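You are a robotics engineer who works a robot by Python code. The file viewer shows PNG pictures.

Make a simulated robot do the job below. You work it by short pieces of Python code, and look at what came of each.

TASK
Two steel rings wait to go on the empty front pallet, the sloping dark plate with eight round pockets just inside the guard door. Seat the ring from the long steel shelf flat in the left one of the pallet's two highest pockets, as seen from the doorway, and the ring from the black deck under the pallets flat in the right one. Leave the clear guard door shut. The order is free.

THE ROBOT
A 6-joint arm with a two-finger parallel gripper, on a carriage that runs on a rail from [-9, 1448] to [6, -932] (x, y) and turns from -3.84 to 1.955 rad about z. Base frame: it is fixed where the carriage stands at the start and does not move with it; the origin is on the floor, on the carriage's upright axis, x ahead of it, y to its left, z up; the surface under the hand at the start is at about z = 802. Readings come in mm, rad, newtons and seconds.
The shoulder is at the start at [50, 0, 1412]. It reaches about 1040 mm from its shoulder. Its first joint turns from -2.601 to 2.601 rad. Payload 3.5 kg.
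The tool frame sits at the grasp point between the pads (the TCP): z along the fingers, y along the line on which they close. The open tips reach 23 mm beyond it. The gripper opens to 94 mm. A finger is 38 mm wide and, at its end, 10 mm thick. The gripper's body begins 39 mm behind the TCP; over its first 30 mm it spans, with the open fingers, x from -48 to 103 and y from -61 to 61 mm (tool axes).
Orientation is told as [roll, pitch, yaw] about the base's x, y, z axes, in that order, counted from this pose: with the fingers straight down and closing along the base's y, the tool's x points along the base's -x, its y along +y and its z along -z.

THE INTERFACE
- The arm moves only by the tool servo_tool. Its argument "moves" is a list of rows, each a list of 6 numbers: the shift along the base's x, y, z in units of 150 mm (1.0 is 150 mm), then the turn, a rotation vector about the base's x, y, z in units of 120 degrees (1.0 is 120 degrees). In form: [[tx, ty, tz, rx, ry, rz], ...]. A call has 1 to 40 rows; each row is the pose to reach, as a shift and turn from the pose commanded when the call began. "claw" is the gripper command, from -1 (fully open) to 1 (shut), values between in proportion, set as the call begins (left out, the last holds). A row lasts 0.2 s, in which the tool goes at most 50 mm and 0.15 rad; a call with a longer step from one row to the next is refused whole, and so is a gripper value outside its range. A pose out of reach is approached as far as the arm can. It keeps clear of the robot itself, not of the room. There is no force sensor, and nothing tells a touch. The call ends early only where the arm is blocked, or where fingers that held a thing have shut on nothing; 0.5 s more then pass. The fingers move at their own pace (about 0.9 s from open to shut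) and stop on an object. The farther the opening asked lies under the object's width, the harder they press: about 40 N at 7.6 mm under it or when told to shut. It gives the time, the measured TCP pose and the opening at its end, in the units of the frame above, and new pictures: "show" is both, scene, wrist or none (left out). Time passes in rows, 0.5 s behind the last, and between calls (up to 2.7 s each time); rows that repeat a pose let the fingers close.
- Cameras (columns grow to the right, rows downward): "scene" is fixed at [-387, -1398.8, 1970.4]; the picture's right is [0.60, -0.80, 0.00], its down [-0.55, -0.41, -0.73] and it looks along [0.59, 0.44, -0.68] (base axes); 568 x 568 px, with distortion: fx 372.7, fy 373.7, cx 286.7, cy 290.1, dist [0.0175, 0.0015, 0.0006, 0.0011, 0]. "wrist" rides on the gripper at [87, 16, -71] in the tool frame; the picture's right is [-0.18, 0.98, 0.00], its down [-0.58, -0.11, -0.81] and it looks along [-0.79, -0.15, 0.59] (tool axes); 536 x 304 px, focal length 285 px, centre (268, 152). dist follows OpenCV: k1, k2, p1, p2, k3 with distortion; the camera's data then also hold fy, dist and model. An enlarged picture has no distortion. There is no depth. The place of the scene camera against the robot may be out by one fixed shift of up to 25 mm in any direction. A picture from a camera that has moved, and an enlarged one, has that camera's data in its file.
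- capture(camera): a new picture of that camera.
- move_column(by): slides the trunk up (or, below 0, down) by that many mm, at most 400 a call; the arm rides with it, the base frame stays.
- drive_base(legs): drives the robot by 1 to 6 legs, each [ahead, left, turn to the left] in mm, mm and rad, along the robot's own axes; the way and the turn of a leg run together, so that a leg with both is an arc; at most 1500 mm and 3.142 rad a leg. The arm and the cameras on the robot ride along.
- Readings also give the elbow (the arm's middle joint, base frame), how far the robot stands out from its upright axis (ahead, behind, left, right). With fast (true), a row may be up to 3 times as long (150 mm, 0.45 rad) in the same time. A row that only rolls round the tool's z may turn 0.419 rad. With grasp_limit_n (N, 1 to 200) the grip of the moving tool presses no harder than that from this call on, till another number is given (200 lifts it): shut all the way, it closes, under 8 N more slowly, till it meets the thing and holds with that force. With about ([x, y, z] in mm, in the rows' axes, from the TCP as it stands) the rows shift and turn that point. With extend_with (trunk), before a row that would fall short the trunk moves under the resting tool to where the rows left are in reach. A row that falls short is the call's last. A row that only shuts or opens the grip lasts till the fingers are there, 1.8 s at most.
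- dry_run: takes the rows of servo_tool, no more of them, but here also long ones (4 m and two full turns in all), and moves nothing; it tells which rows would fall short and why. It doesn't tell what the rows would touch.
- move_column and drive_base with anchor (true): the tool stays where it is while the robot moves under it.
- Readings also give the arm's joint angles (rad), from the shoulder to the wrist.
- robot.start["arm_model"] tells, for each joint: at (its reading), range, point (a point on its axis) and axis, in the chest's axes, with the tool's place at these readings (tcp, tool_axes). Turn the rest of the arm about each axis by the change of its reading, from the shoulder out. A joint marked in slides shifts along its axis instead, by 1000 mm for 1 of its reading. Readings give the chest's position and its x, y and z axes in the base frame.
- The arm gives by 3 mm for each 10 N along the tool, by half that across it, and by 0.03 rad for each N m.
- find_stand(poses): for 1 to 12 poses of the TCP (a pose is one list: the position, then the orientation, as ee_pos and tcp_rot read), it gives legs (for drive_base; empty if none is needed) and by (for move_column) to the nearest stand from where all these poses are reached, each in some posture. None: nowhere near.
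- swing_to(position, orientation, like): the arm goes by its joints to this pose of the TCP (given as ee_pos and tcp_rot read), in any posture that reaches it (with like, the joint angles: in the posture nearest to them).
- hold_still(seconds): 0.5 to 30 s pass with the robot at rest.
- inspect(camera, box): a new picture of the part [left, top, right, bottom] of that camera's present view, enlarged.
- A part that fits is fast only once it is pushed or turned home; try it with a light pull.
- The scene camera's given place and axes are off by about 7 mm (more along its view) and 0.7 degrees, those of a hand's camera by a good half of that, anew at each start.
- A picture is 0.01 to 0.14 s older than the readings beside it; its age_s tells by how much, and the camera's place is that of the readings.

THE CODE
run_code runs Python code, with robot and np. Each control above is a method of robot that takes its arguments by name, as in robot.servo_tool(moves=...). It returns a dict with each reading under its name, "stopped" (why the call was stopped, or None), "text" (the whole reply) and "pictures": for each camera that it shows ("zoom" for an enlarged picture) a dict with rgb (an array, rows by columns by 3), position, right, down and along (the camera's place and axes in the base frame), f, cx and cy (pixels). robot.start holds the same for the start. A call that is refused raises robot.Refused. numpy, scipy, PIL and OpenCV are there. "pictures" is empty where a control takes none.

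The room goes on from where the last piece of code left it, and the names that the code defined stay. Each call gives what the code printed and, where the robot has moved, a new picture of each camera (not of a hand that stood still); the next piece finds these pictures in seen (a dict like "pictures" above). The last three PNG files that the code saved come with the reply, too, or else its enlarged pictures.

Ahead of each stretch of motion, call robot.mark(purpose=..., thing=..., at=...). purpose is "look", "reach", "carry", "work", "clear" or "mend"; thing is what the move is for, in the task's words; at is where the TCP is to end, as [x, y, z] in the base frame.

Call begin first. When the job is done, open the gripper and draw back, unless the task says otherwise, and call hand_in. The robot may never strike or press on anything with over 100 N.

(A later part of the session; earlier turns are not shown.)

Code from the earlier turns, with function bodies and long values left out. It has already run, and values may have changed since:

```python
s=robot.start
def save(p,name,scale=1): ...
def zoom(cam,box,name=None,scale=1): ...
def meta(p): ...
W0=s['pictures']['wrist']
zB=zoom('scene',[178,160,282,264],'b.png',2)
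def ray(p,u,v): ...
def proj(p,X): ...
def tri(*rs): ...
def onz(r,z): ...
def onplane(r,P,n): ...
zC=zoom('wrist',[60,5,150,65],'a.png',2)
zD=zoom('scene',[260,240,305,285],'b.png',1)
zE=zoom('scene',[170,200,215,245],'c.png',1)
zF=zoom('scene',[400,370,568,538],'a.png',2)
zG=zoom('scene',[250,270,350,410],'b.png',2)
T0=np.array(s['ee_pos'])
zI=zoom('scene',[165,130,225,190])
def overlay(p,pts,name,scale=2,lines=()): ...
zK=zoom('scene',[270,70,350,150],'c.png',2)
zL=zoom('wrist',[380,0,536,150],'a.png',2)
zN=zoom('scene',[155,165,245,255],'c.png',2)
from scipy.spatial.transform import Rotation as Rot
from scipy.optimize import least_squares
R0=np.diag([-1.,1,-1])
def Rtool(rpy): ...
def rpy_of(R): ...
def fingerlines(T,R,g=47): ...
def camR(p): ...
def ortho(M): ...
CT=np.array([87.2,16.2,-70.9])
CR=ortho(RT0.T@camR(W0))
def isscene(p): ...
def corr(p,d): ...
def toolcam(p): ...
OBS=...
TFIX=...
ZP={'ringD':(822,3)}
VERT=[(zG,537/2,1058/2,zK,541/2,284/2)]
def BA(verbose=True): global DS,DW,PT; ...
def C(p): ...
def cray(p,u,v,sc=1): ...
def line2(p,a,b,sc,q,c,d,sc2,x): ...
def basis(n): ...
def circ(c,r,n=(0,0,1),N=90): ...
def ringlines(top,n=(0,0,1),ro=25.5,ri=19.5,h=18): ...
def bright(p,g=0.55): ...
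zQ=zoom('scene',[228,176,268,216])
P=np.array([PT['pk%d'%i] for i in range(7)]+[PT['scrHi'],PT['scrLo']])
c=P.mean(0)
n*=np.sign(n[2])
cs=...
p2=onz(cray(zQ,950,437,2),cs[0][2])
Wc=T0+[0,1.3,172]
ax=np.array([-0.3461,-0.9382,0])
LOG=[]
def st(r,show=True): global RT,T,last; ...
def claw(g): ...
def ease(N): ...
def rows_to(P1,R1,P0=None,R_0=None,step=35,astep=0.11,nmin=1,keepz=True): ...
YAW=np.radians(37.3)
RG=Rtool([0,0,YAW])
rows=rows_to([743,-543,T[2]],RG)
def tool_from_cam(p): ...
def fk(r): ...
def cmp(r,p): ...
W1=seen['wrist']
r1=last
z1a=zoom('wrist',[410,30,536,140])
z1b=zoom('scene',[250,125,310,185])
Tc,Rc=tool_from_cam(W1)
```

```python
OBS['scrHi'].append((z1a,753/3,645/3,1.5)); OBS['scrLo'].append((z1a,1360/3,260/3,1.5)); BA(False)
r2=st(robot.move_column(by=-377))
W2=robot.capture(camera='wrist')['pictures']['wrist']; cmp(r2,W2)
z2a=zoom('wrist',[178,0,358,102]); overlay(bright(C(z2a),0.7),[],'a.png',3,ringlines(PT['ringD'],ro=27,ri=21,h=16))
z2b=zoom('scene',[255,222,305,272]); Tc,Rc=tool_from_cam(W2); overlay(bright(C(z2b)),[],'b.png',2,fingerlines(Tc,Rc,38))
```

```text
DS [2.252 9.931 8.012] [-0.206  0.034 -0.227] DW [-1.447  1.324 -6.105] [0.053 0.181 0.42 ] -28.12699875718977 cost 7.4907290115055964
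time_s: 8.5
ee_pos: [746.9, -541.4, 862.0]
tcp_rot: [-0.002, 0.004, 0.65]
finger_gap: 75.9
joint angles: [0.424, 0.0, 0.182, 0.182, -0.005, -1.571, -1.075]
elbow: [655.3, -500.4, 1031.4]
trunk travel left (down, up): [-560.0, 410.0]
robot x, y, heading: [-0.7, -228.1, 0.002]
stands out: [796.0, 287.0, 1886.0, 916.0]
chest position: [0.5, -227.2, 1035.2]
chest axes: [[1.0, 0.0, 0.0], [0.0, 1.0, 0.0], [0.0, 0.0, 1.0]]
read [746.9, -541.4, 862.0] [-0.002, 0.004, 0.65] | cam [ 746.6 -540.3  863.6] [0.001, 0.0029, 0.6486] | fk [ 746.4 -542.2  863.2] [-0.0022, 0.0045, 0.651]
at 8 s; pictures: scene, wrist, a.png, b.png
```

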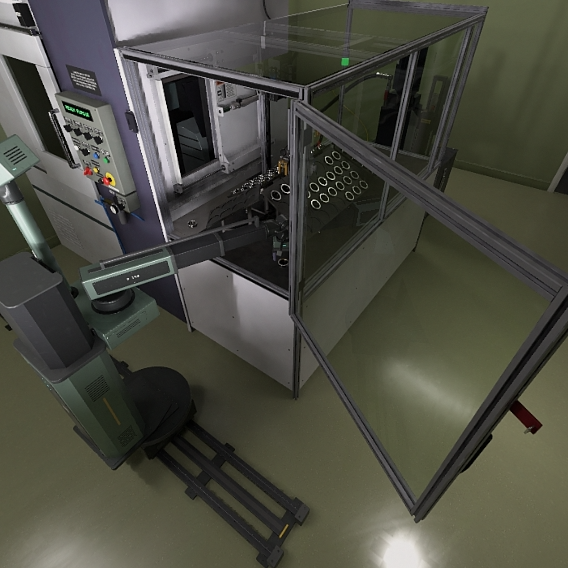

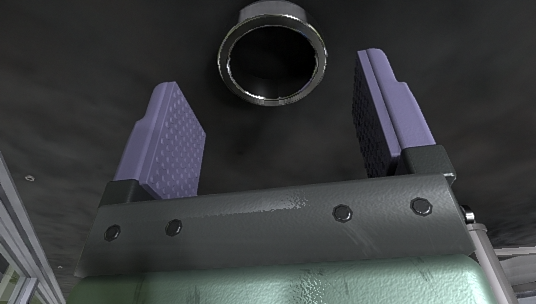

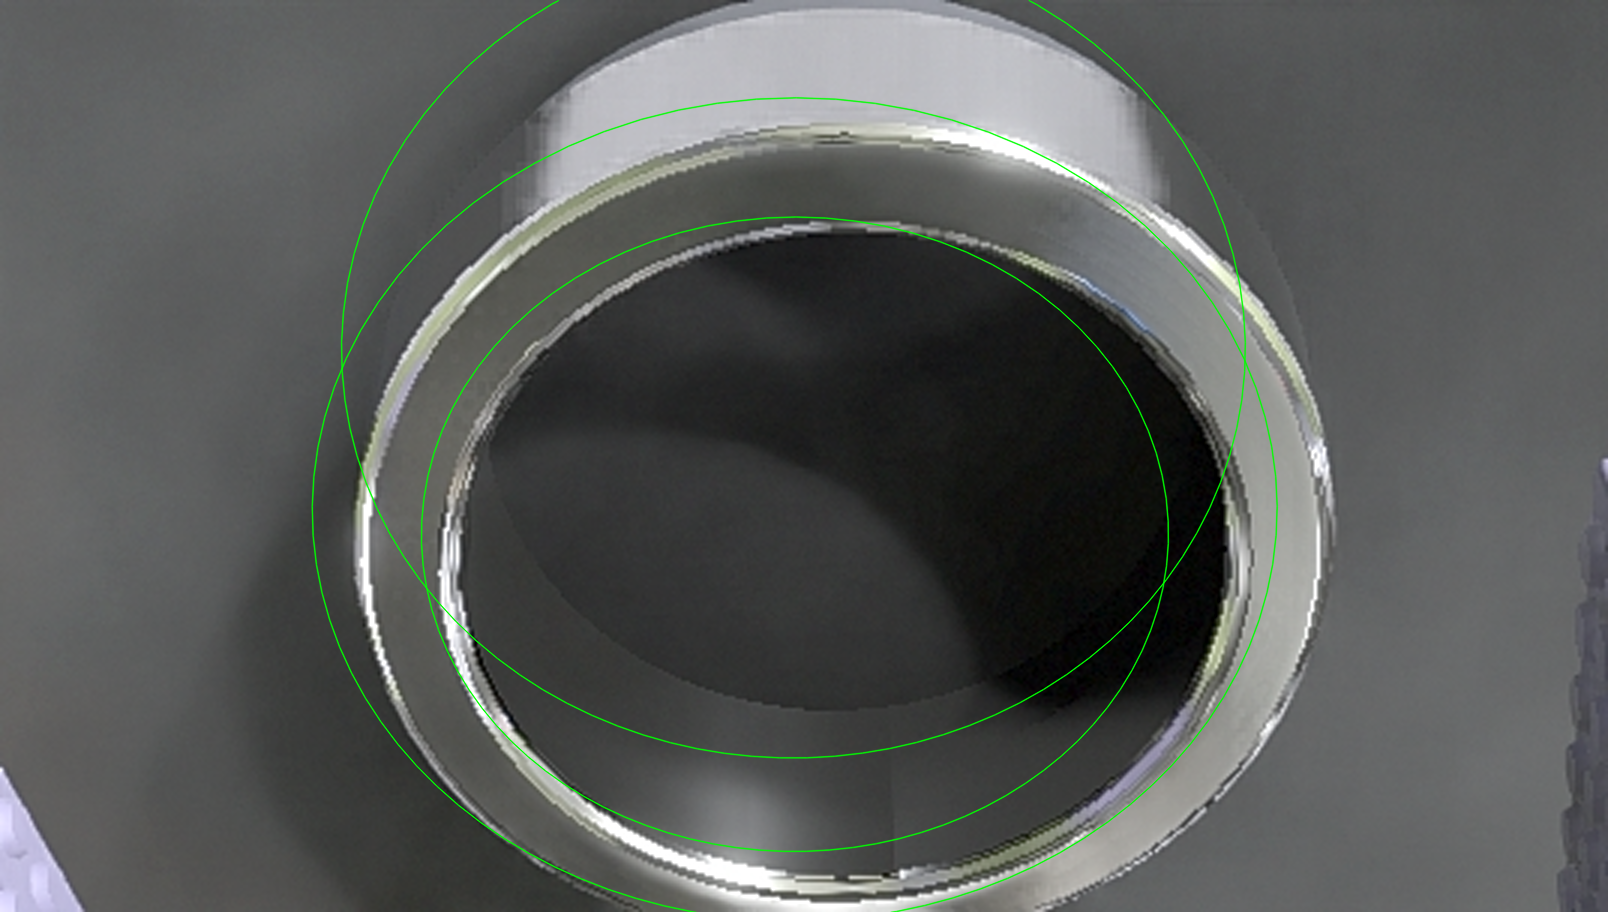

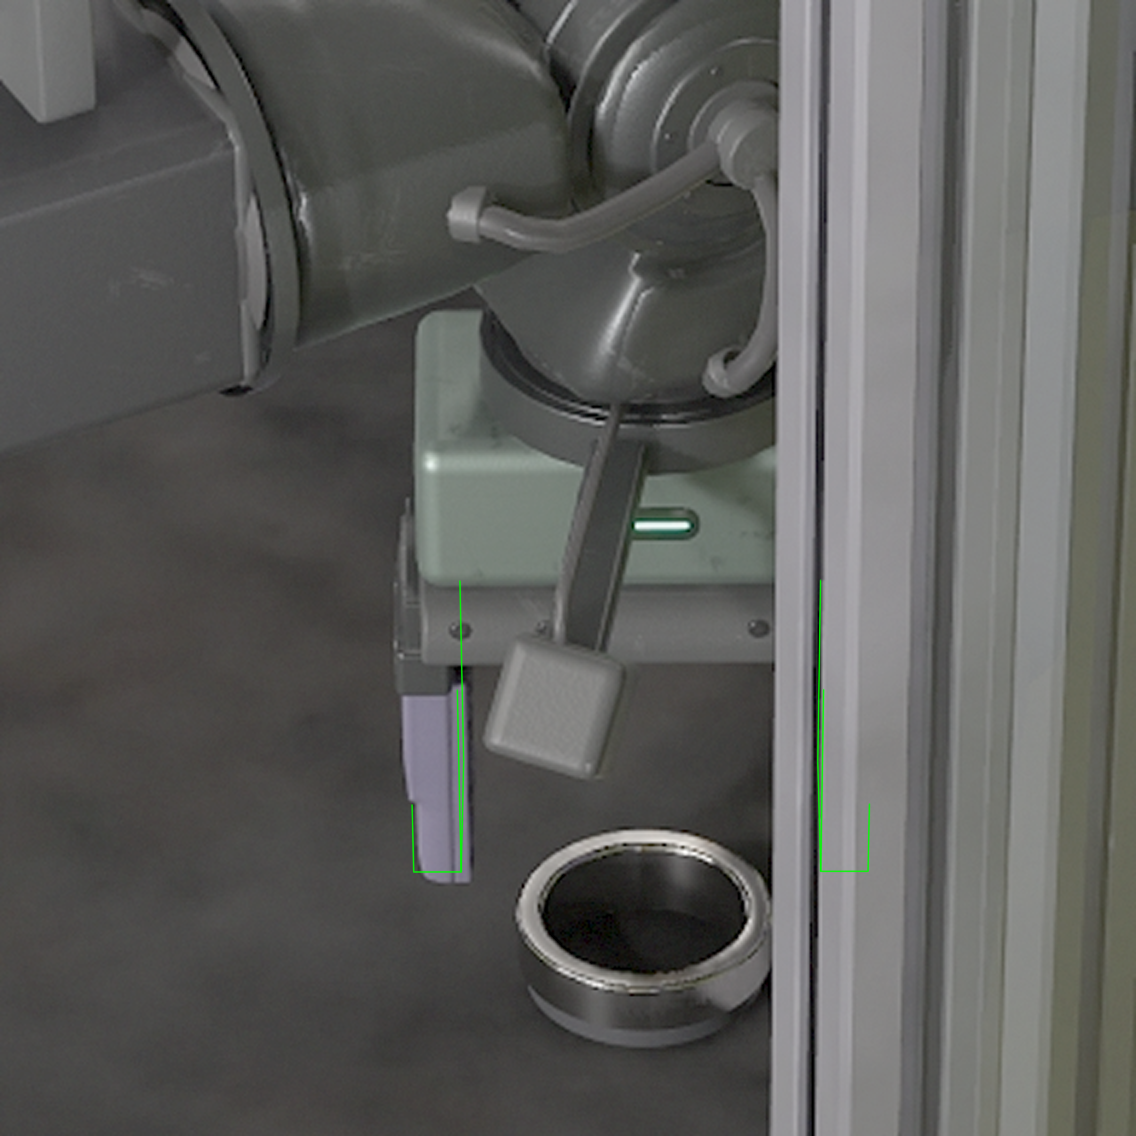

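```python
STOPS={}
def addstop(k,r,p):
    a,Ra=tool_from_cam(p); b,Rb=fk(r); c_,Rc=np.array(r['ee_pos']),Rtool(r['tcp_rot'])
    Pm=0.4*a+0.2*b+0.4*c_; Pm[2]=0.25*a[2]+0.5*b[2]+0.25*c_[2]
    STOPS[k]=(Pm,ortho(Ra+Rb+Rc))
addstop(0,s,W0); addstop(1,r1,W1); addstop(2,r2,W2)
# (stop, pic, u, v, scale, sigma px, feature)
PO=[]
for k,L in OBS.items():
    if k=='ringD': continue
    for p,u,v,sg in L: PO.append((1 if p is z1a else 0,p,u,v,1,sg,k))
TO=[(0,zI,752,980,2,3,(19,-56,23)),(0,zI,872,918,2,3,(-19,-56,23)),(0,zI,428,853,2,1.5,(19,47.3,23)),(0,zI,548,793,2,1.5,(-19,47.3,23)),(2,z2b,469,882,2,1,(19,38.3,23)),
    (1,z1a,126,176,3,2,(19,38.3,23))]+[(0,p,u,v,1,sg,X) for p,u,v,sg,X in TFIX]
CO=[(2,z2a,3,1.5,('D','ot'),[(357,540),(1336,520),(850,122),(500,243),(1230,255),(1260,760),(470,808)]),
    (2,z2a,3,1.5,('D','it'),[(460,570),(1229,550),(850,232),(850,877)]),
    (2,z2a,3,1.5,('D','ib'),[(835,711),(540,565),(1030,665)]),
    (2,z2a,3,1.5,('D','ob'),[(535,110),(740,3),(1140,90),(1280,270)]),
    (2,z2b,2,1,('D','ot'),[(516,915),(773,915),(645,996),(645,829)]),(2,z2b,2,1,('D','ob'),[(645,1046)]),
    (0,zC,2,1,('D','ot'),[(361,255),(686,370),(590,447),(450,173)]),(0,zC,2,1,('D','ob'),[(490,134),(703,325)])]
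V={'ds':DS.copy(),'dw':DW.copy(),'ring':np.array([27,21.,16]),'D':np.array([744,-540,802.]),'dot':PT['dot'],'dot2':PT['dot2'],
   'pal':np.r_[(PT['pk0']+PT['pk1'])/2,np.radians(-52.7),np.radians(30)],'pdim':np.array([80,73,33,5.])}
PRI={'ds':(np.zeros(6),np.r_[[13]*3,[.008]*3]),'dw':(np.zeros(6),np.r_[2.5,2.5,5,[.005]*3]),'D':(np.array([744,-540,802.]),np.array([100,100,1.5])),
     'pdim':(np.array([80,73,33,5.]),np.array([3,3,1,1.]))}
def palaxes(V):
    az,sl=V['pal'][3:]; up=np.array([np.cos(az)*np.cos(sl),np.sin(az)*np.cos(sl),np.sin(sl)]); lf=np.array([-np.sin(az),np.cos(az),0]); return V['pal'][:3],up,lf,np.cross(up,lf)
PK={'pk0':(0,-.5),'pk1':(0,.5),'pk2':(1,-.5),'pk3':(1,.5),'pk4':(2,-.5),'pk5':(2,.5),'pk6':(3,.5),'pk7':(3,-.5),'scrHi':(.5,0),'scrLo':(2.5,0)}
def point(V,k):
    if k in PK:
        o,up,lf,n=palaxes(V); return o-PK[k][0]*V['pdim'][1]*up+PK[k][1]*V['pdim'][0]*lf
    return V[k]
def pose(V,k):
    d=V['s%d'%k]; return STOPS[k][0]+d[:3],Rot.from_rotvec(d[3:]).as_matrix()@STOPS[k][1]
def circle(V,key,k=None):
    nm,w=key
    if nm in PK:
        n=palaxes(V)[3]; return point(V,nm)-n*(V['pdim'][3] if w=='b' else 0),V['pdim'][2],n
    ro,ri,h=V['ring']; b=V[nm][:3]; n=np.array([0,0,1.])
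    if len(V[nm])>3: n=np.array([V[nm][3],V[nm][4],1.]); n/=np.linalg.norm(n)
    if nm.startswith('H'):
        P_,R_=pose(V,k); b=P_+R_@b; n=-R_@n
    return b+n*(h-.7 if w[1]=='t' else .7),(ro if w[0]=='o' else ri),n
def cam(V,k,p):
    if isscene(p): return corr(p,V['ds'])
    P_,R_=pose(V,k); q=dict(p); q['position']=P_+R_@CT; q['right'],q['down'],q['along']=(R_@CR).T; return corr(q,V['dw'])
def cdist(q,cr,uv):
    c_,r,n=cr; out=[]
    for u in uv:
        L=proj(q,circ(c_,r,n,241)); i=np.argmin(((L[:-1]+L[1:])/2-u).__pow__(2).sum(1)); t=L[i+1]-L[i]; t/=np.linalg.norm(t)
        out.append(t[0]*(u-L[i])[1]-t[1]*(u-L[i])[0])
    return np.array(out)
def cdist(q,cr,uv):
    c_,r,n=cr; a,b,n=basis(n); K=np.array([[q['f'],0,q['cx']],[0,q['f'],q['cy']],[0,0,1]])
    Hi=np.linalg.inv(K@camR(q).T@np.stack([a*r,b*r,c_-q['position']],1)); Q=Hi.T@np.diag([1,1,-1.])@Hi
    x=np.c_[uv,np.ones(len(uv))]; g=x@Q; return (g*x).sum(1)/(2*np.linalg.norm(g[:,:2],axis=1))
def BA2(show=(),det=False):
    global V,SD
    for k in STOPS:
        V.setdefault('s%d'%k,np.zeros(6)); PRI['s%d'%k]=(np.zeros(6),np.r_[.6,.6,.4,[.0012]*3])
    keys=list(V); idx=np.cumsum([0]+[len(V[k]) for k in keys])
    def un(x): return {k:x[idx[i]:idx[i+1]] for i,k in enumerate(keys)}
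    def res(x,pr=False):
        W=un(x); r=[(W[k]-m)/sg for k,(m,sg) in PRI.items()]; cc={}
        def cm(k,p):
            if id(p) not in cc: cc[id(p)]=cam(W,k,p)
            return cc[id(p)]
        for k,p,u,v,sc,sg,f in PO:
            e=proj(cm(k,p),point(W,f))[0]-np.array([u,v])/sc; r.append(e/sg)
            if pr: print(k,'S' if isscene(p) else 'W',f,e.round(1))
        for k,p,u,v,sc,sg,X in TO:
            P_,R_=pose(W,k); e=proj(cm(k,p),P_+R_@np.array(X,float))[0]-np.array([u,v])/sc; r.append(e/sg)
            if pr: print(k,'S' if isscene(p) else 'W',X,e.round(1))
        for k,p,sc,sg,key,uv in CO:
            e=cdist(cm(k,p),circle(W,key,k),np.array(uv,float)/sc); r.append(e/sg)
            if pr: print(k,'S' if isscene(p) else 'W',key,e.round(1))
        for p,u,v,p2,u2,v2 in VERT:
            nn=np.cross(ray(cm(0,p),u,v)[1],ray(cm(0,p2),u2,v2)[1]); r.append([nn[2]/np.linalg.norm(nn)/0.002])
        return np.concatenate(r)
    sol=least_squares(res,np.concatenate([V[k] for k in keys]).astype(float),x_scale='jac',loss='soft_l1',max_nfev=25)
    V=un(sol.x); SD=un(np.sqrt(np.diag(np.linalg.inv(sol.jac.T@sol.jac))))
    print('cost',sol.cost)
    for k in show: print(k,V[k],'+-',SD[k])
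    if det: res(sol.x,True)
BA2(['ds','dw','ring','D','pal','pdim','s0','s1','s2'],True)
print('pose',pose(V,2)[0],rpy_of(pose(V,2)[1]))
```

```text
cost 33.907079104130894
ds [ 2.99  11.047 12.052 -0.002 -0.001 -0.004] +- [5.498 5.008 3.042 0.003 0.003 0.002]
dw [-1.934  1.24  -5.743  0.001  0.006  0.01 ] +- [0.349 0.383 0.53  0.002 0.002 0.002]
ring [27.443 21.481 15.56 ] +- [0.166 0.258 0.603]
D [ 744.332 -540.838  802.65 ] +- [0.78  0.719 0.852]
pal [ 831.1   -274.088 1048.591   -0.92     0.522] +- [0.95  0.851 0.981 0.007 0.006]
pdim [80.091 73.072 33.     5.   ] +- [1.605 0.305 1.    1.   ]
s0 [ 0.071  0.169 -0.069  0.     0.     0.   ] +- [0.571 0.593 0.397 0.001 0.001 0.001]
s1 [ 0.021  0.064  0.028  0.    -0.    -0.   ] +- [0.557 0.579 0.391 0.001 0.001 0.001]
s2 [-0.097 -0.239  0.01  -0.    -0.    -0.   ] +- [0.569 0.639 0.383 0.001 0.001 0.001]
0 W scrHi [-0.1  0. ]
0 S scrHi [0.5 0. ]
1 W scrHi [0.2 0. ]
0 W scrLo [-0.1 -0.1]
0 S scrLo [0.3 0.1]
1 W scrLo [-0.1  0.2]
0 W dot [-0.1 -0.1]
0 S dot [-0.1 -0.7]
0 W dot2 [-0.  -0.1]
0 S dot2 [-0.1 -0.3]
0 W pk0 [0.7 1.6]
0 S pk0 [-0.5  0.7]
0 W pk1 [0.7 1.1]
0 S pk1 [-0.4  0.8]
0 W pk2 [0.7 1.2]
0 S pk2 [-0.8 -0. ]
0 W pk3 [1.  1.3]
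0 S pk3 [-0.7  0.5]
0 W pk4 [1.  1.6]
0 S pk4 [-0.4  0.3]
0 W pk5 [1.1 1.4]
0 S pk5 [-0.4  0.2]
0 W pk6 [0.9 1.4]
0 S pk6 [-0.8  0.1]
0 S (19, -56, 23) [-2.7  0.7]
0 S (-19, -56, 23) [-1.1  0. ]
0 S (19, 47.3, 23) [-0.3 -0.2]
0 S (-19, 47.3, 23) [ 1.7 -0.1]
2 S (19, 38.3, 23) [ 0.8 -0. ]
1 W (19, 38.3, 23) [-0.3 -0.7]
0 W (19, -47.3, 23) [-0.1 -0.7]
0 W (-19, -47.3, 23) [1.1 1.7]
0 W (19, 47.3, 23) [0.5 0. ]
0 W (-19, 47.3, 23) [-0.5  2.4]
2 W ('D', 'ot') [ 0.5  0.9 -0.5  1.2  4.   3.3  1.6]
2 W ('D', 'it') [2.  1.2 1.8 0. ]
2 W ('D', 'ib') [-7.  -4.8 -4.6]
2 W ('D', 'ob') [-5.6 -3.9 -4.6 -1.2]
2 S ('D', 'ot') [-0.1  0.5  1.   2.1]
2 S ('D', 'ob') [0.2]
0 W ('D', 'ot') [-0.6  0.2  0.5  0.9]
0 W ('D', 'ob') [-0.5 -2.3]
pose [ 746.566 -541.371  863.019] [-0.001  0.004  0.65 ]
at 8 s; pictures: none, as the robot has not moved
```

```python
st(robot.move_column(by=-29.8))
r3=st(robot.servo_tool(moves=[[0,0,0,0,0,0]],claw=1,grasp_limit_n=35))
W3=robot.capture(camera='wrist')['pictures']['wrist']; cmp(r3,W3); addstop(3,r3,W3); V['s3']=np.zeros(6)
z3a=zoom('wrist',[168,28,388,152]); 
P3,R3=pose(V,3)
overlay(bright(cam(V,3,z3a),0.7),[],'a.png',3,ringlines(np.r_[(P3+R3@[1.5,0,15])[:2],817.6],ro=27.5,ri=21.5,h=14.6))
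```

```text
time_s: 9.5
ee_pos: [745.7, -541.7, 833.7]
tcp_rot: [-0.002, 0.004, 0.65]
finger_gap: 75.9
joint angles: [0.424, 0.0, 0.182, 0.182, -0.005, -1.571, -1.075]
elbow: [656.0, -497.8, 1002.4]
trunk travel left (down, up): [-530.0, 440.0]
robot x, y, heading: [-0.7, -228.1, 0.002]
stands out: [796.0, 287.0, 1886.0, 916.0]
chest position: [1.8, -227.5, 1005.9]
chest axes: [[1.0, 0.0, 0.0], [0.0, 1.0, 0.0], [0.0, 0.0, 1.0]]
time_s: 10.9
ee_pos: [746.7, -540.2, 834.5]
tcp_rot: [-0.002, 0.004, 0.65]
finger_gap: 53.9
joint angles: [0.424, 0.0, 0.182, 0.182, -0.005, -1.573, -1.075]
elbow: [653.3, -498.6, 1005.6]
joints allow a turn about the tool's z of: [4.014, -1.92]
trunk travel left (down, up): [-530.0, 440.0]
robot x, y, heading: [-0.7, -228.1, 0.002]
stands out: [796.0, 287.0, 1886.0, 916.0]
chest position: [0.4, -228.1, 1005.1]
chest axes: [[1.0, 0.0, 0.0], [0.0, 1.0, 0.0], [0.0, 0.0, 1.0]]
read [746.7, -540.2, 834.5] [-0.002, 0.004, 0.65] | cam [ 746.2 -540.8  834.1] [0.0, 0.0043, 0.6474] | fk [ 746.  -543.   833.1] [-0.0004, 0.0054, 0.651]
at 11 s; pictures: scene, wrist, a.png
```

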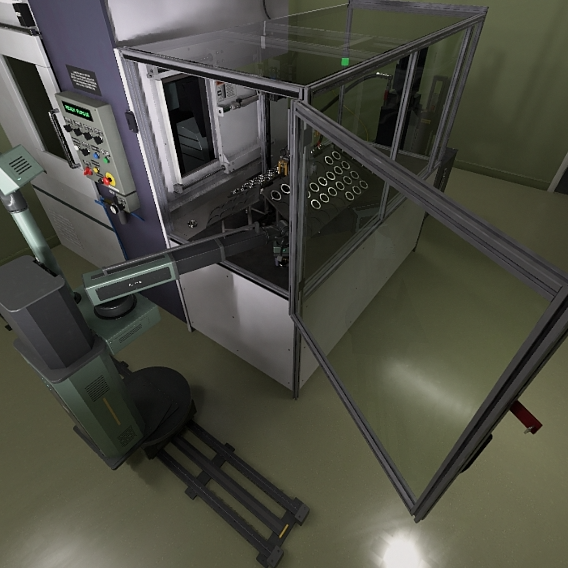

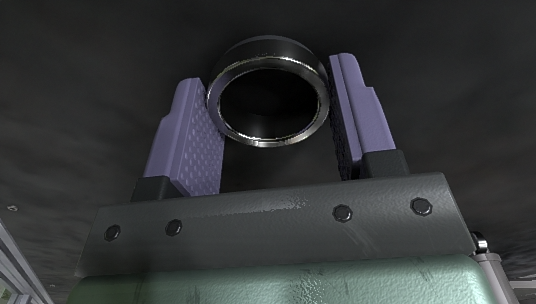

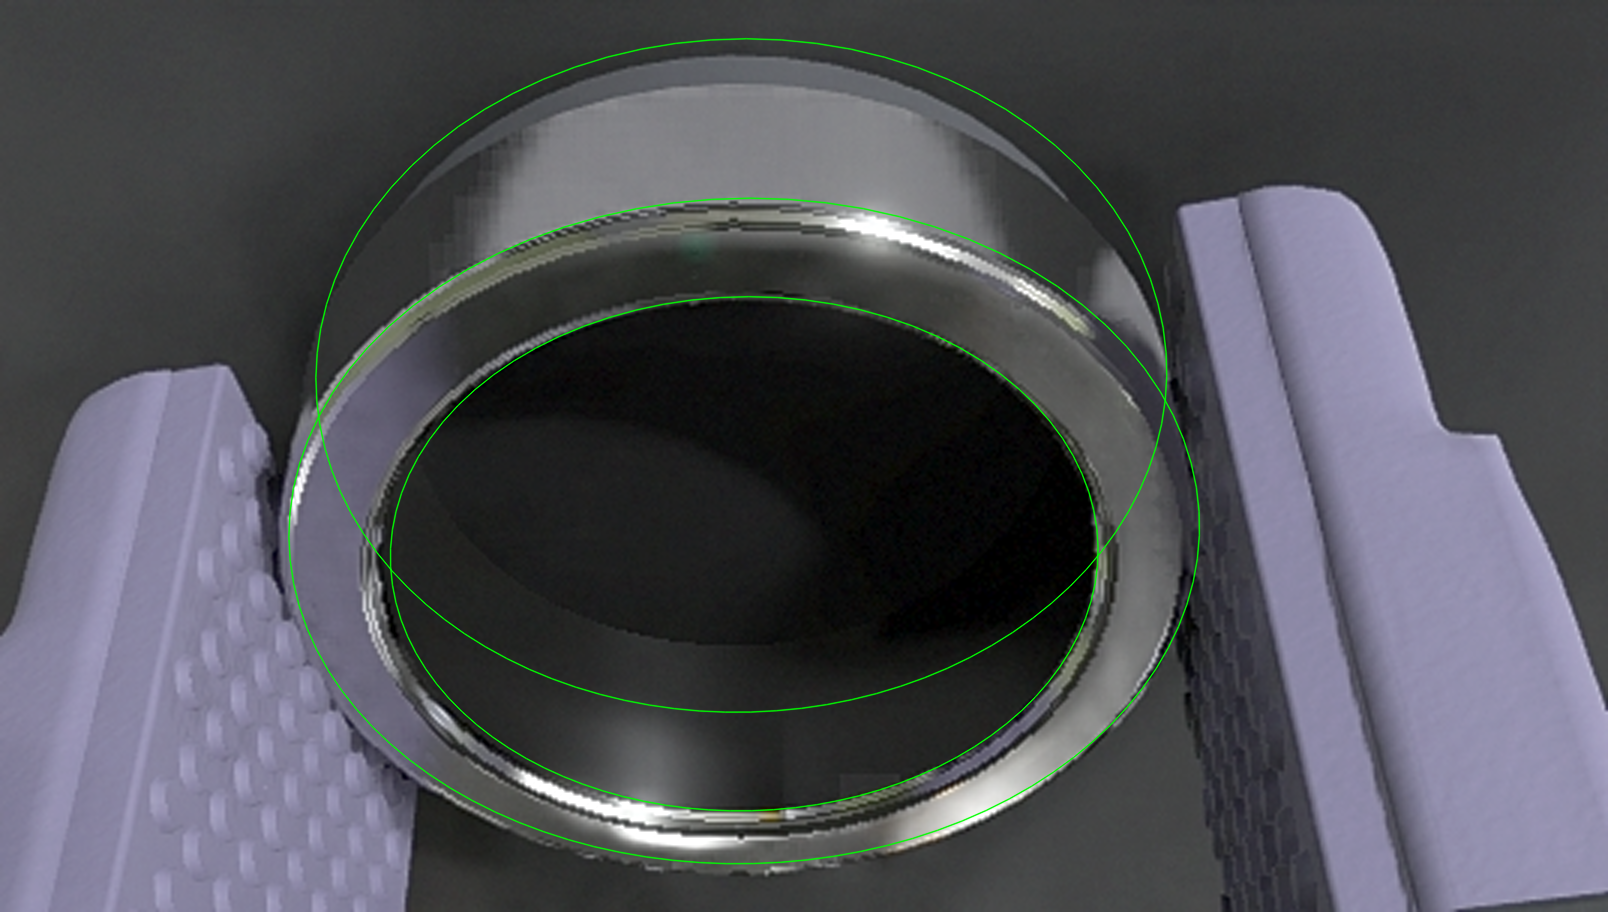

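```python
CO+=[(3,z3a,3,1.5,('H1','ot'),[(279,540),(1194,520),(740,202),(740,875),(480,818),(960,826),(1120,722),(400,315)]),
     (3,z3a,3,1.5,('H1','it'),[(381,580),(1096,560),(740,303),(740,811)]),
     (3,z3a,3,3,('H1','ob'),[(740,56),(450,160),(1040,170)])]
V['H1']=np.array([1.,0,31.2]); PRI['H1']=(np.array([1.,0,31.2]),np.array([5,.3,1.]))
TO+=[(3,z3a,225,364,3,2,(19,-27.4,23)),(3,z3a,1179,207,3,2,(19,27.4,23))]
PRI['ring']=(np.array([27.5,21.5,16]),np.array([.4,1,.4]))
BA2(['dw','ring','H1','pal'])
def seat_pose(pk,H,slide=3.5,lift=0.):
    o,up,lf,n=palaxes(V); R=np.stack([-lf,-up,-n],1)
    b=point(V,pk)-n*(V['pdim'][3]-lift)-up*slide
    return b-R@H[:3],R
Pf,Rf=seat_pose('pk0',V['H1']); print(Pf,rpy_of(Rf),np.linalg.det(Rf),'chest',Pf[2]-172*Rf[2,2])
robot.mark(purpose='carry',thing='ring from the black deck, to the right one of the highest pockets',at=Pf.round().tolist())
st(robot.move_column(by=285))
rows=rows_to(Pf,Rf,*pose(V,3),step=24,astep=0.06)
dr=robot.dry_run(moves=rows)['text']; print(dr)
if last['finger_gap']>50 and 'every row' in dr:
    r4=st(robot.servo_tool(moves=rows))
    W4=robot.capture(camera='wrist')['pictures']['wrist']; cmp(r4,W4); addstop(4,r4,W4); V['s4']=np.zeros(6)
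    def pallines(): 
        n=palaxes(V)[3]; return [circ(point(V,k),V['pdim'][2],n) for k in PK if k[0]=='p']
    def heldlines(nm,k): return [circ(*circle(V,(nm,w),k)) for w in('ot','it','ob')]
    overlay(bright(cam(V,4,W4),0.6),[point(V,'scrHi'),point(V,'scrLo')],'a.png',3,pallines()+heldlines('H1',4))
```

```text
cost 40.872685768985264
dw [-1.837  1.105 -5.519  0.001  0.005  0.011] +- [0.306 0.335 0.473 0.002 0.002 0.002]
ring [27.476 21.523 15.534] +- [0.141 0.171 0.424]
H1 [ 1.735 -0.253 30.273] +- [0.592 0.198 0.675]
pal [ 831.157 -274.002 1048.377   -0.92     0.522] +- [0.943 0.833 0.967 0.007 0.006]
[ 791.077 -284.589 1068.41 ] [-0.522  0.     0.651] 0.9999999999999999 chest 1217.4875350636178
time_s: 14.5
ee_pos: [746.0, -540.6, 1117.6]
tcp_rot: [-0.002, 0.004, 0.65]
finger_gap: 53.9
joint angles: [0.424, 0.0, 0.182, 0.182, -0.005, -1.571, -1.075]
elbow: [654.4, -499.1, 1290.0]
trunk travel left (down, up): [-815.0, 155.0]
robot x, y, heading: [-0.7, -228.1, 0.002]
stands out: [796.0, 287.0, 1886.0, 916.0]
chest position: [1.1, -227.0, 1289.9]
chest axes: [[1.0, 0.0, -0.0001], [0.0, 1.0, 0.0], [0.0001, 0.0, 1.0]]
every row is in reach
time_s: 17.2
ee_pos: [790.3, -285.8, 1140.7]
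tcp_rot: [-0.516, 0.0, 0.656]
finger_gap: 53.9
joint angles: [-0.01, 0.0, 0.143, 0.143, -0.426, -1.269, -0.578]
elbow: [639.8, -219.3, 1291.0]
joints allow a turn about the tool's z of: [3.491, -2.443]
trunk travel left (down, up): [-815.0, 155.0]
robot x, y, heading: [-0.7, -228.1, 0.002]
stands out: [830.0, 287.0, 1886.0, 916.0]
chest position: [1.0, -227.1, 1290.3]
chest axes: [[1.0, 0.0, 0.0], [0.0, 1.0, 0.0001], [0.0, -0.0001, 1.0]]
read [790.3, -285.8, 1140.7] [-0.516, 0.0, 0.656] | cam [ 790.2 -285.1 1142.7] [-0.5155, -0.0039, 0.6534] | fk [ 788.7 -287.6 1140.7] [-0.5166, -0.001, 0.654]
at 17 s; pictures: scene, wrist, a.png
```

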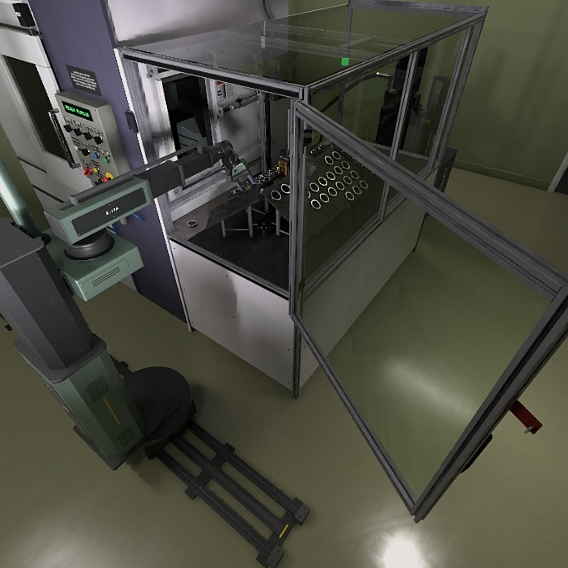

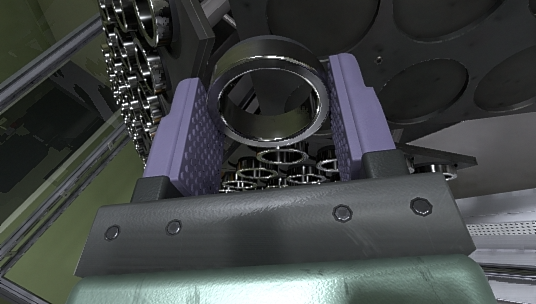

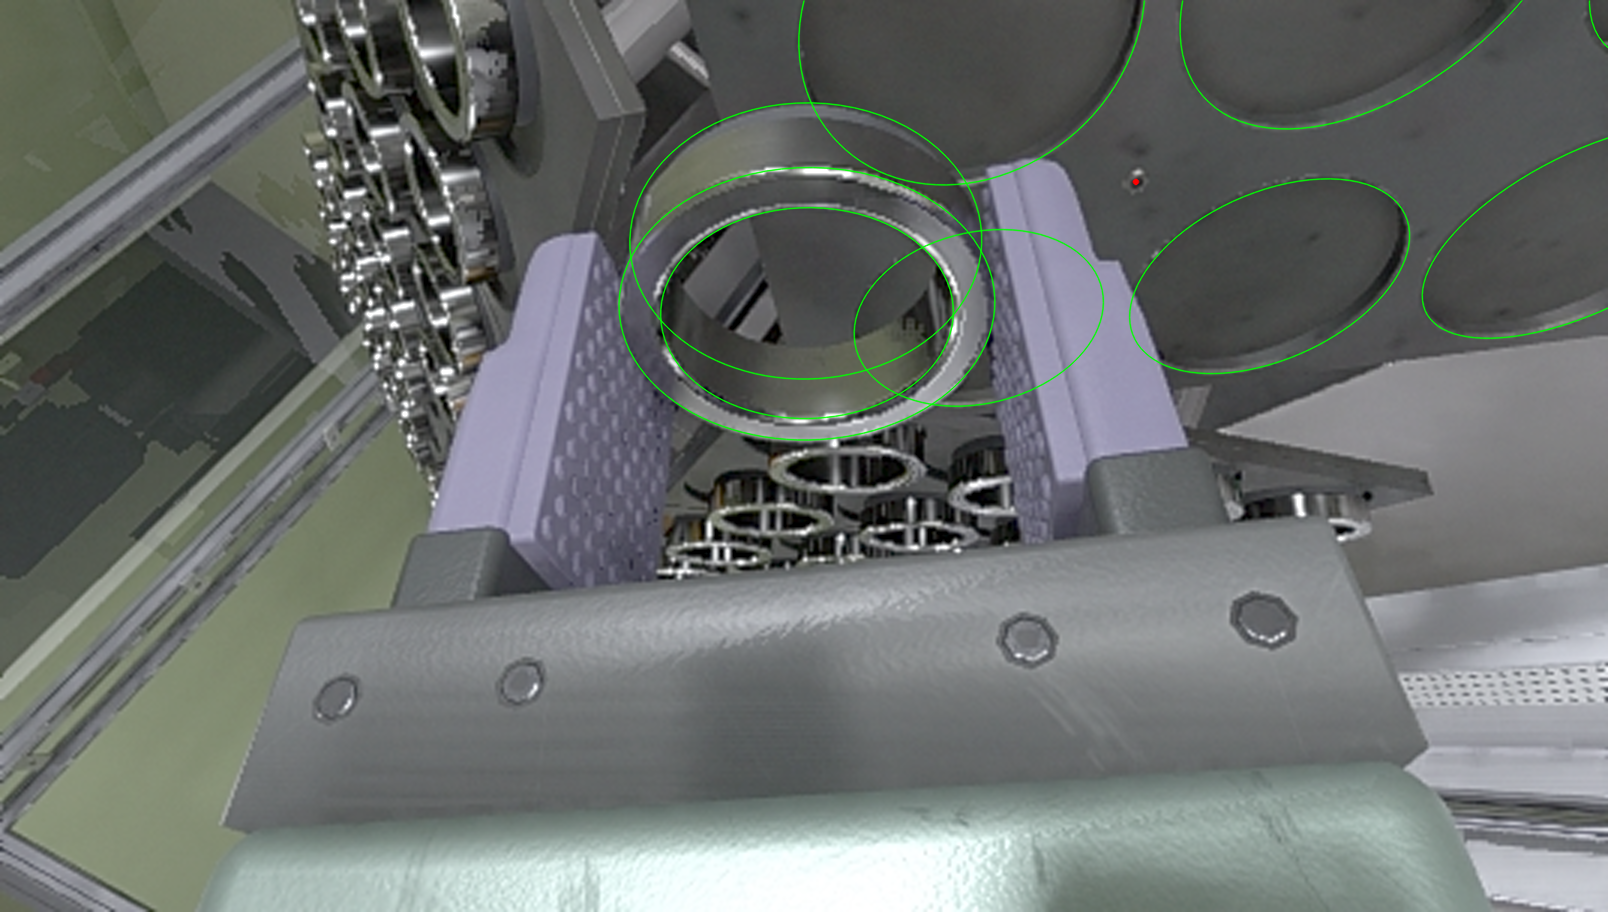

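```python
z4a=zoom('wrist',[310,0,536,128]); overlay(bright(cam(V,4,z4a),0.6),[point(V,'scrHi')],'a.png',3,pallines()+[circ(*circle(V,(k,'b'))) for k in('pk0','pk2','pk3')])
z4b=zoom('scene',[222,168,270,216]); overlay(bright(cam(V,4,z4b),0.6),[point(V,'scrHi')],'b.png',2,heldlines('H1',4)+fingerlines(*pose(V,4),27.4))
```

```text
at 17 s; pictures: a.png, b.png
```

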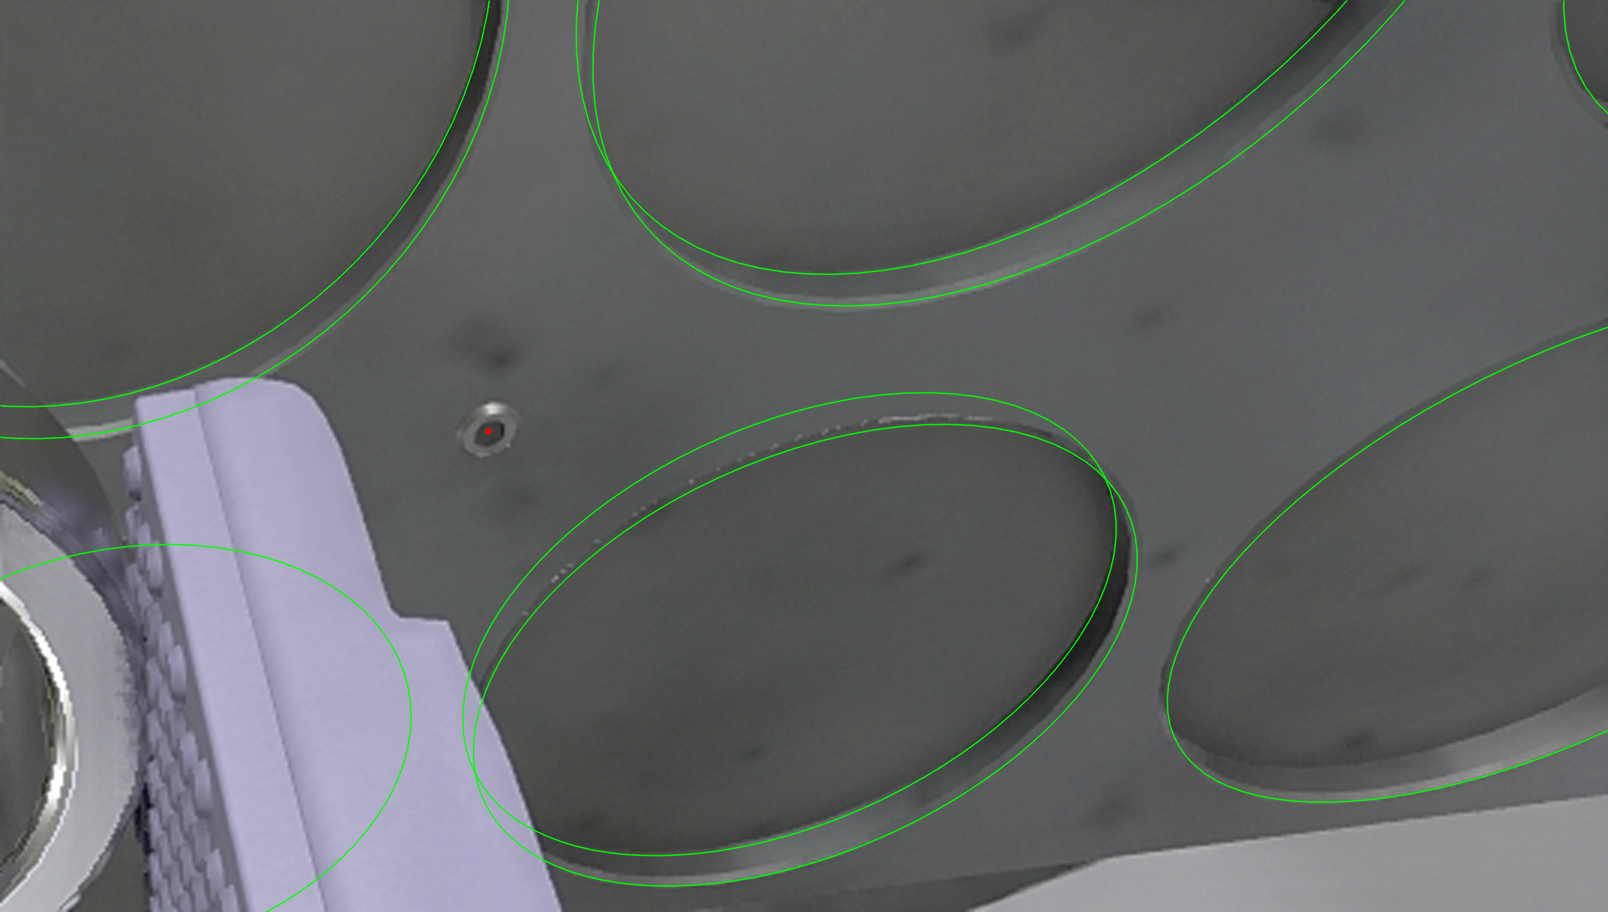

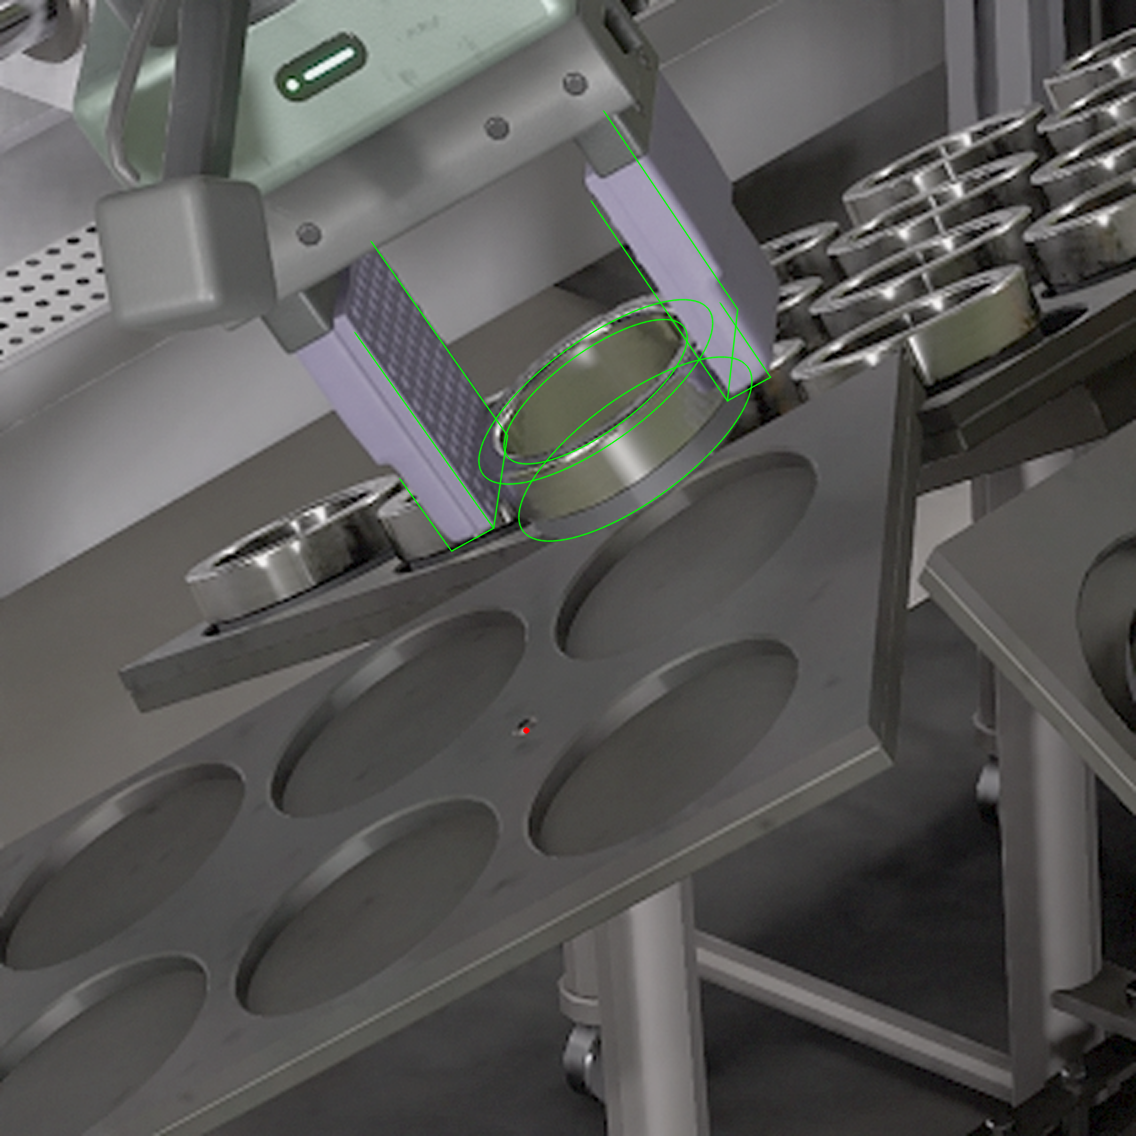

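```python
CO+=[(4,z4a,3,1,('pk0','t'),[(100,441),(504,5),(350,308)]),(4,z4a,3,1,('pk2','t'),[(845,311),(577,30),(1200,170)]),
     (4,z4a,3,1,('pk3','t'),[(670,883),(1131,560),(930,413)]),(4,z4a,3,1,('pk5','t'),[(1330,801),(1160,700),(1400,425)]),
     (4,z4b,2,1,('pk0','t'),[(527,822),(798,672),(765,640),(560,857)]),(4,z4b,2,1,('pk1','t'),[(555,628),(817,485),(785,451),(585,660)]),
     (4,z4b,2,1,('H1','ob'),[(655,492),(545,537)]),(4,z4b,2,1,('H1','ot'),[(575,338),(620,436)])]
TO+=[(4,z4b,490,526,2,1,(19,27.4,23)),(4,z4b,724,396,2,1,(19,-27.4,23))]
PO+=[(4,z4a,489,429,3,1.5,'scrHi')]
BA2(['dw','ring','H1','pal','pdim','s4','D'])
Pf,Rf=seat_pose('pk0',V['H1']); P4,R4=pose(V,4); o,up,lf,n=palaxes(V)
b=P4+R4@V['H1']; fl=point(V,'pk0')-5*n; dz=-((b-fl)@n)/n[2]; b2=b+[0,0,dz]-fl
print(Pf,P4,'dz',dz,'lands up,left',b2@up,b2@lf,'tilt err',np.degrees(np.arccos(-R4[:,2]@n)))
if abs(b2@lf)<2.5 and -4.8<b2@up<0 and -76<dz<-69:
    r5=st(robot.move_column(by=float(dz)))
    W5=robot.capture(camera='wrist')['pictures']['wrist']; cmp(r5,W5); addstop(5,r5,W5); V['s5']=np.zeros(6)
    z5a=zoom('wrist',[148,16,388,152]); overlay(bright(cam(V,5,z5a),0.6),[],'a.png',3,heldlines('H1',5)[:1]+[circ(*circle(V,('pk0','t')))])
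    z5b=zoom('scene',[235,182,265,212]); overlay(bright(cam(V,5,z5b),0.6),[],'b.png',2)
```

```text
cost 53.75846760559007
dw [-1.793  1.175 -5.532  0.002  0.005  0.011] +- [0.301 0.308 0.43  0.002 0.002 0.002]
ring [27.499 21.538 15.302] +- [0.131 0.164 0.338]
H1 [ 1.676 -0.263 30.101] +- [0.487 0.189 0.459]
pal [ 831.605 -273.982 1048.012   -0.918    0.521] +- [0.69  0.611 0.606 0.004 0.004]
pdim [79.496 72.977 33.139  5.   ] +- [0.498 0.245 0.156 1.   ]
s4 [-0.285  0.284  0.215 -0.     0.     0.   ] +- [0.497 0.504 0.396 0.001 0.001 0.001]
D [ 744.333 -540.852  802.401] +- [0.688 0.717 0.708]
[ 791.793 -284.605 1067.909] [ 789.656 -285.596 1141.448] dz -73.82834929633114 lands up,left -4.242600376294237 -2.2435732277516554 tilt err 0.31293690438497845
time_s: 18.3
ee_pos: [788.6, -284.6, 1066.8]
tcp_rot: [-0.528, -0.001, 0.654]
finger_gap: 54.1
joint angles: [-0.014, 0.0, 0.143, 0.143, -0.435, -1.265, -0.572]
elbow: [637.0, -215.0, 1216.0]
trunk travel left (down, up): [-741.0, 229.0]
robot x, y, heading: [-0.7, -228.1, 0.002]
stands out: [829.0, 287.0, 1885.0, 916.0]
chest position: [-0.3, -226.7, 1215.2]
chest axes: [[1.0, 0.0003, 0.0011], [-0.0003, 1.0, -0.0006], [-0.0011, 0.0006, 1.0]]
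read [788.6, -284.6, 1066.8] [-0.528, -0.001, 0.654] | cam [ 788.8 -283.2 1068.6] [-0.5253, -0.0035, 0.6526] | fk [ 788.5 -285.3 1067.4] [-0.5272, -0.0019, 0.6548]
at 18 s; pictures: scene, wrist, a.png, b.png
```

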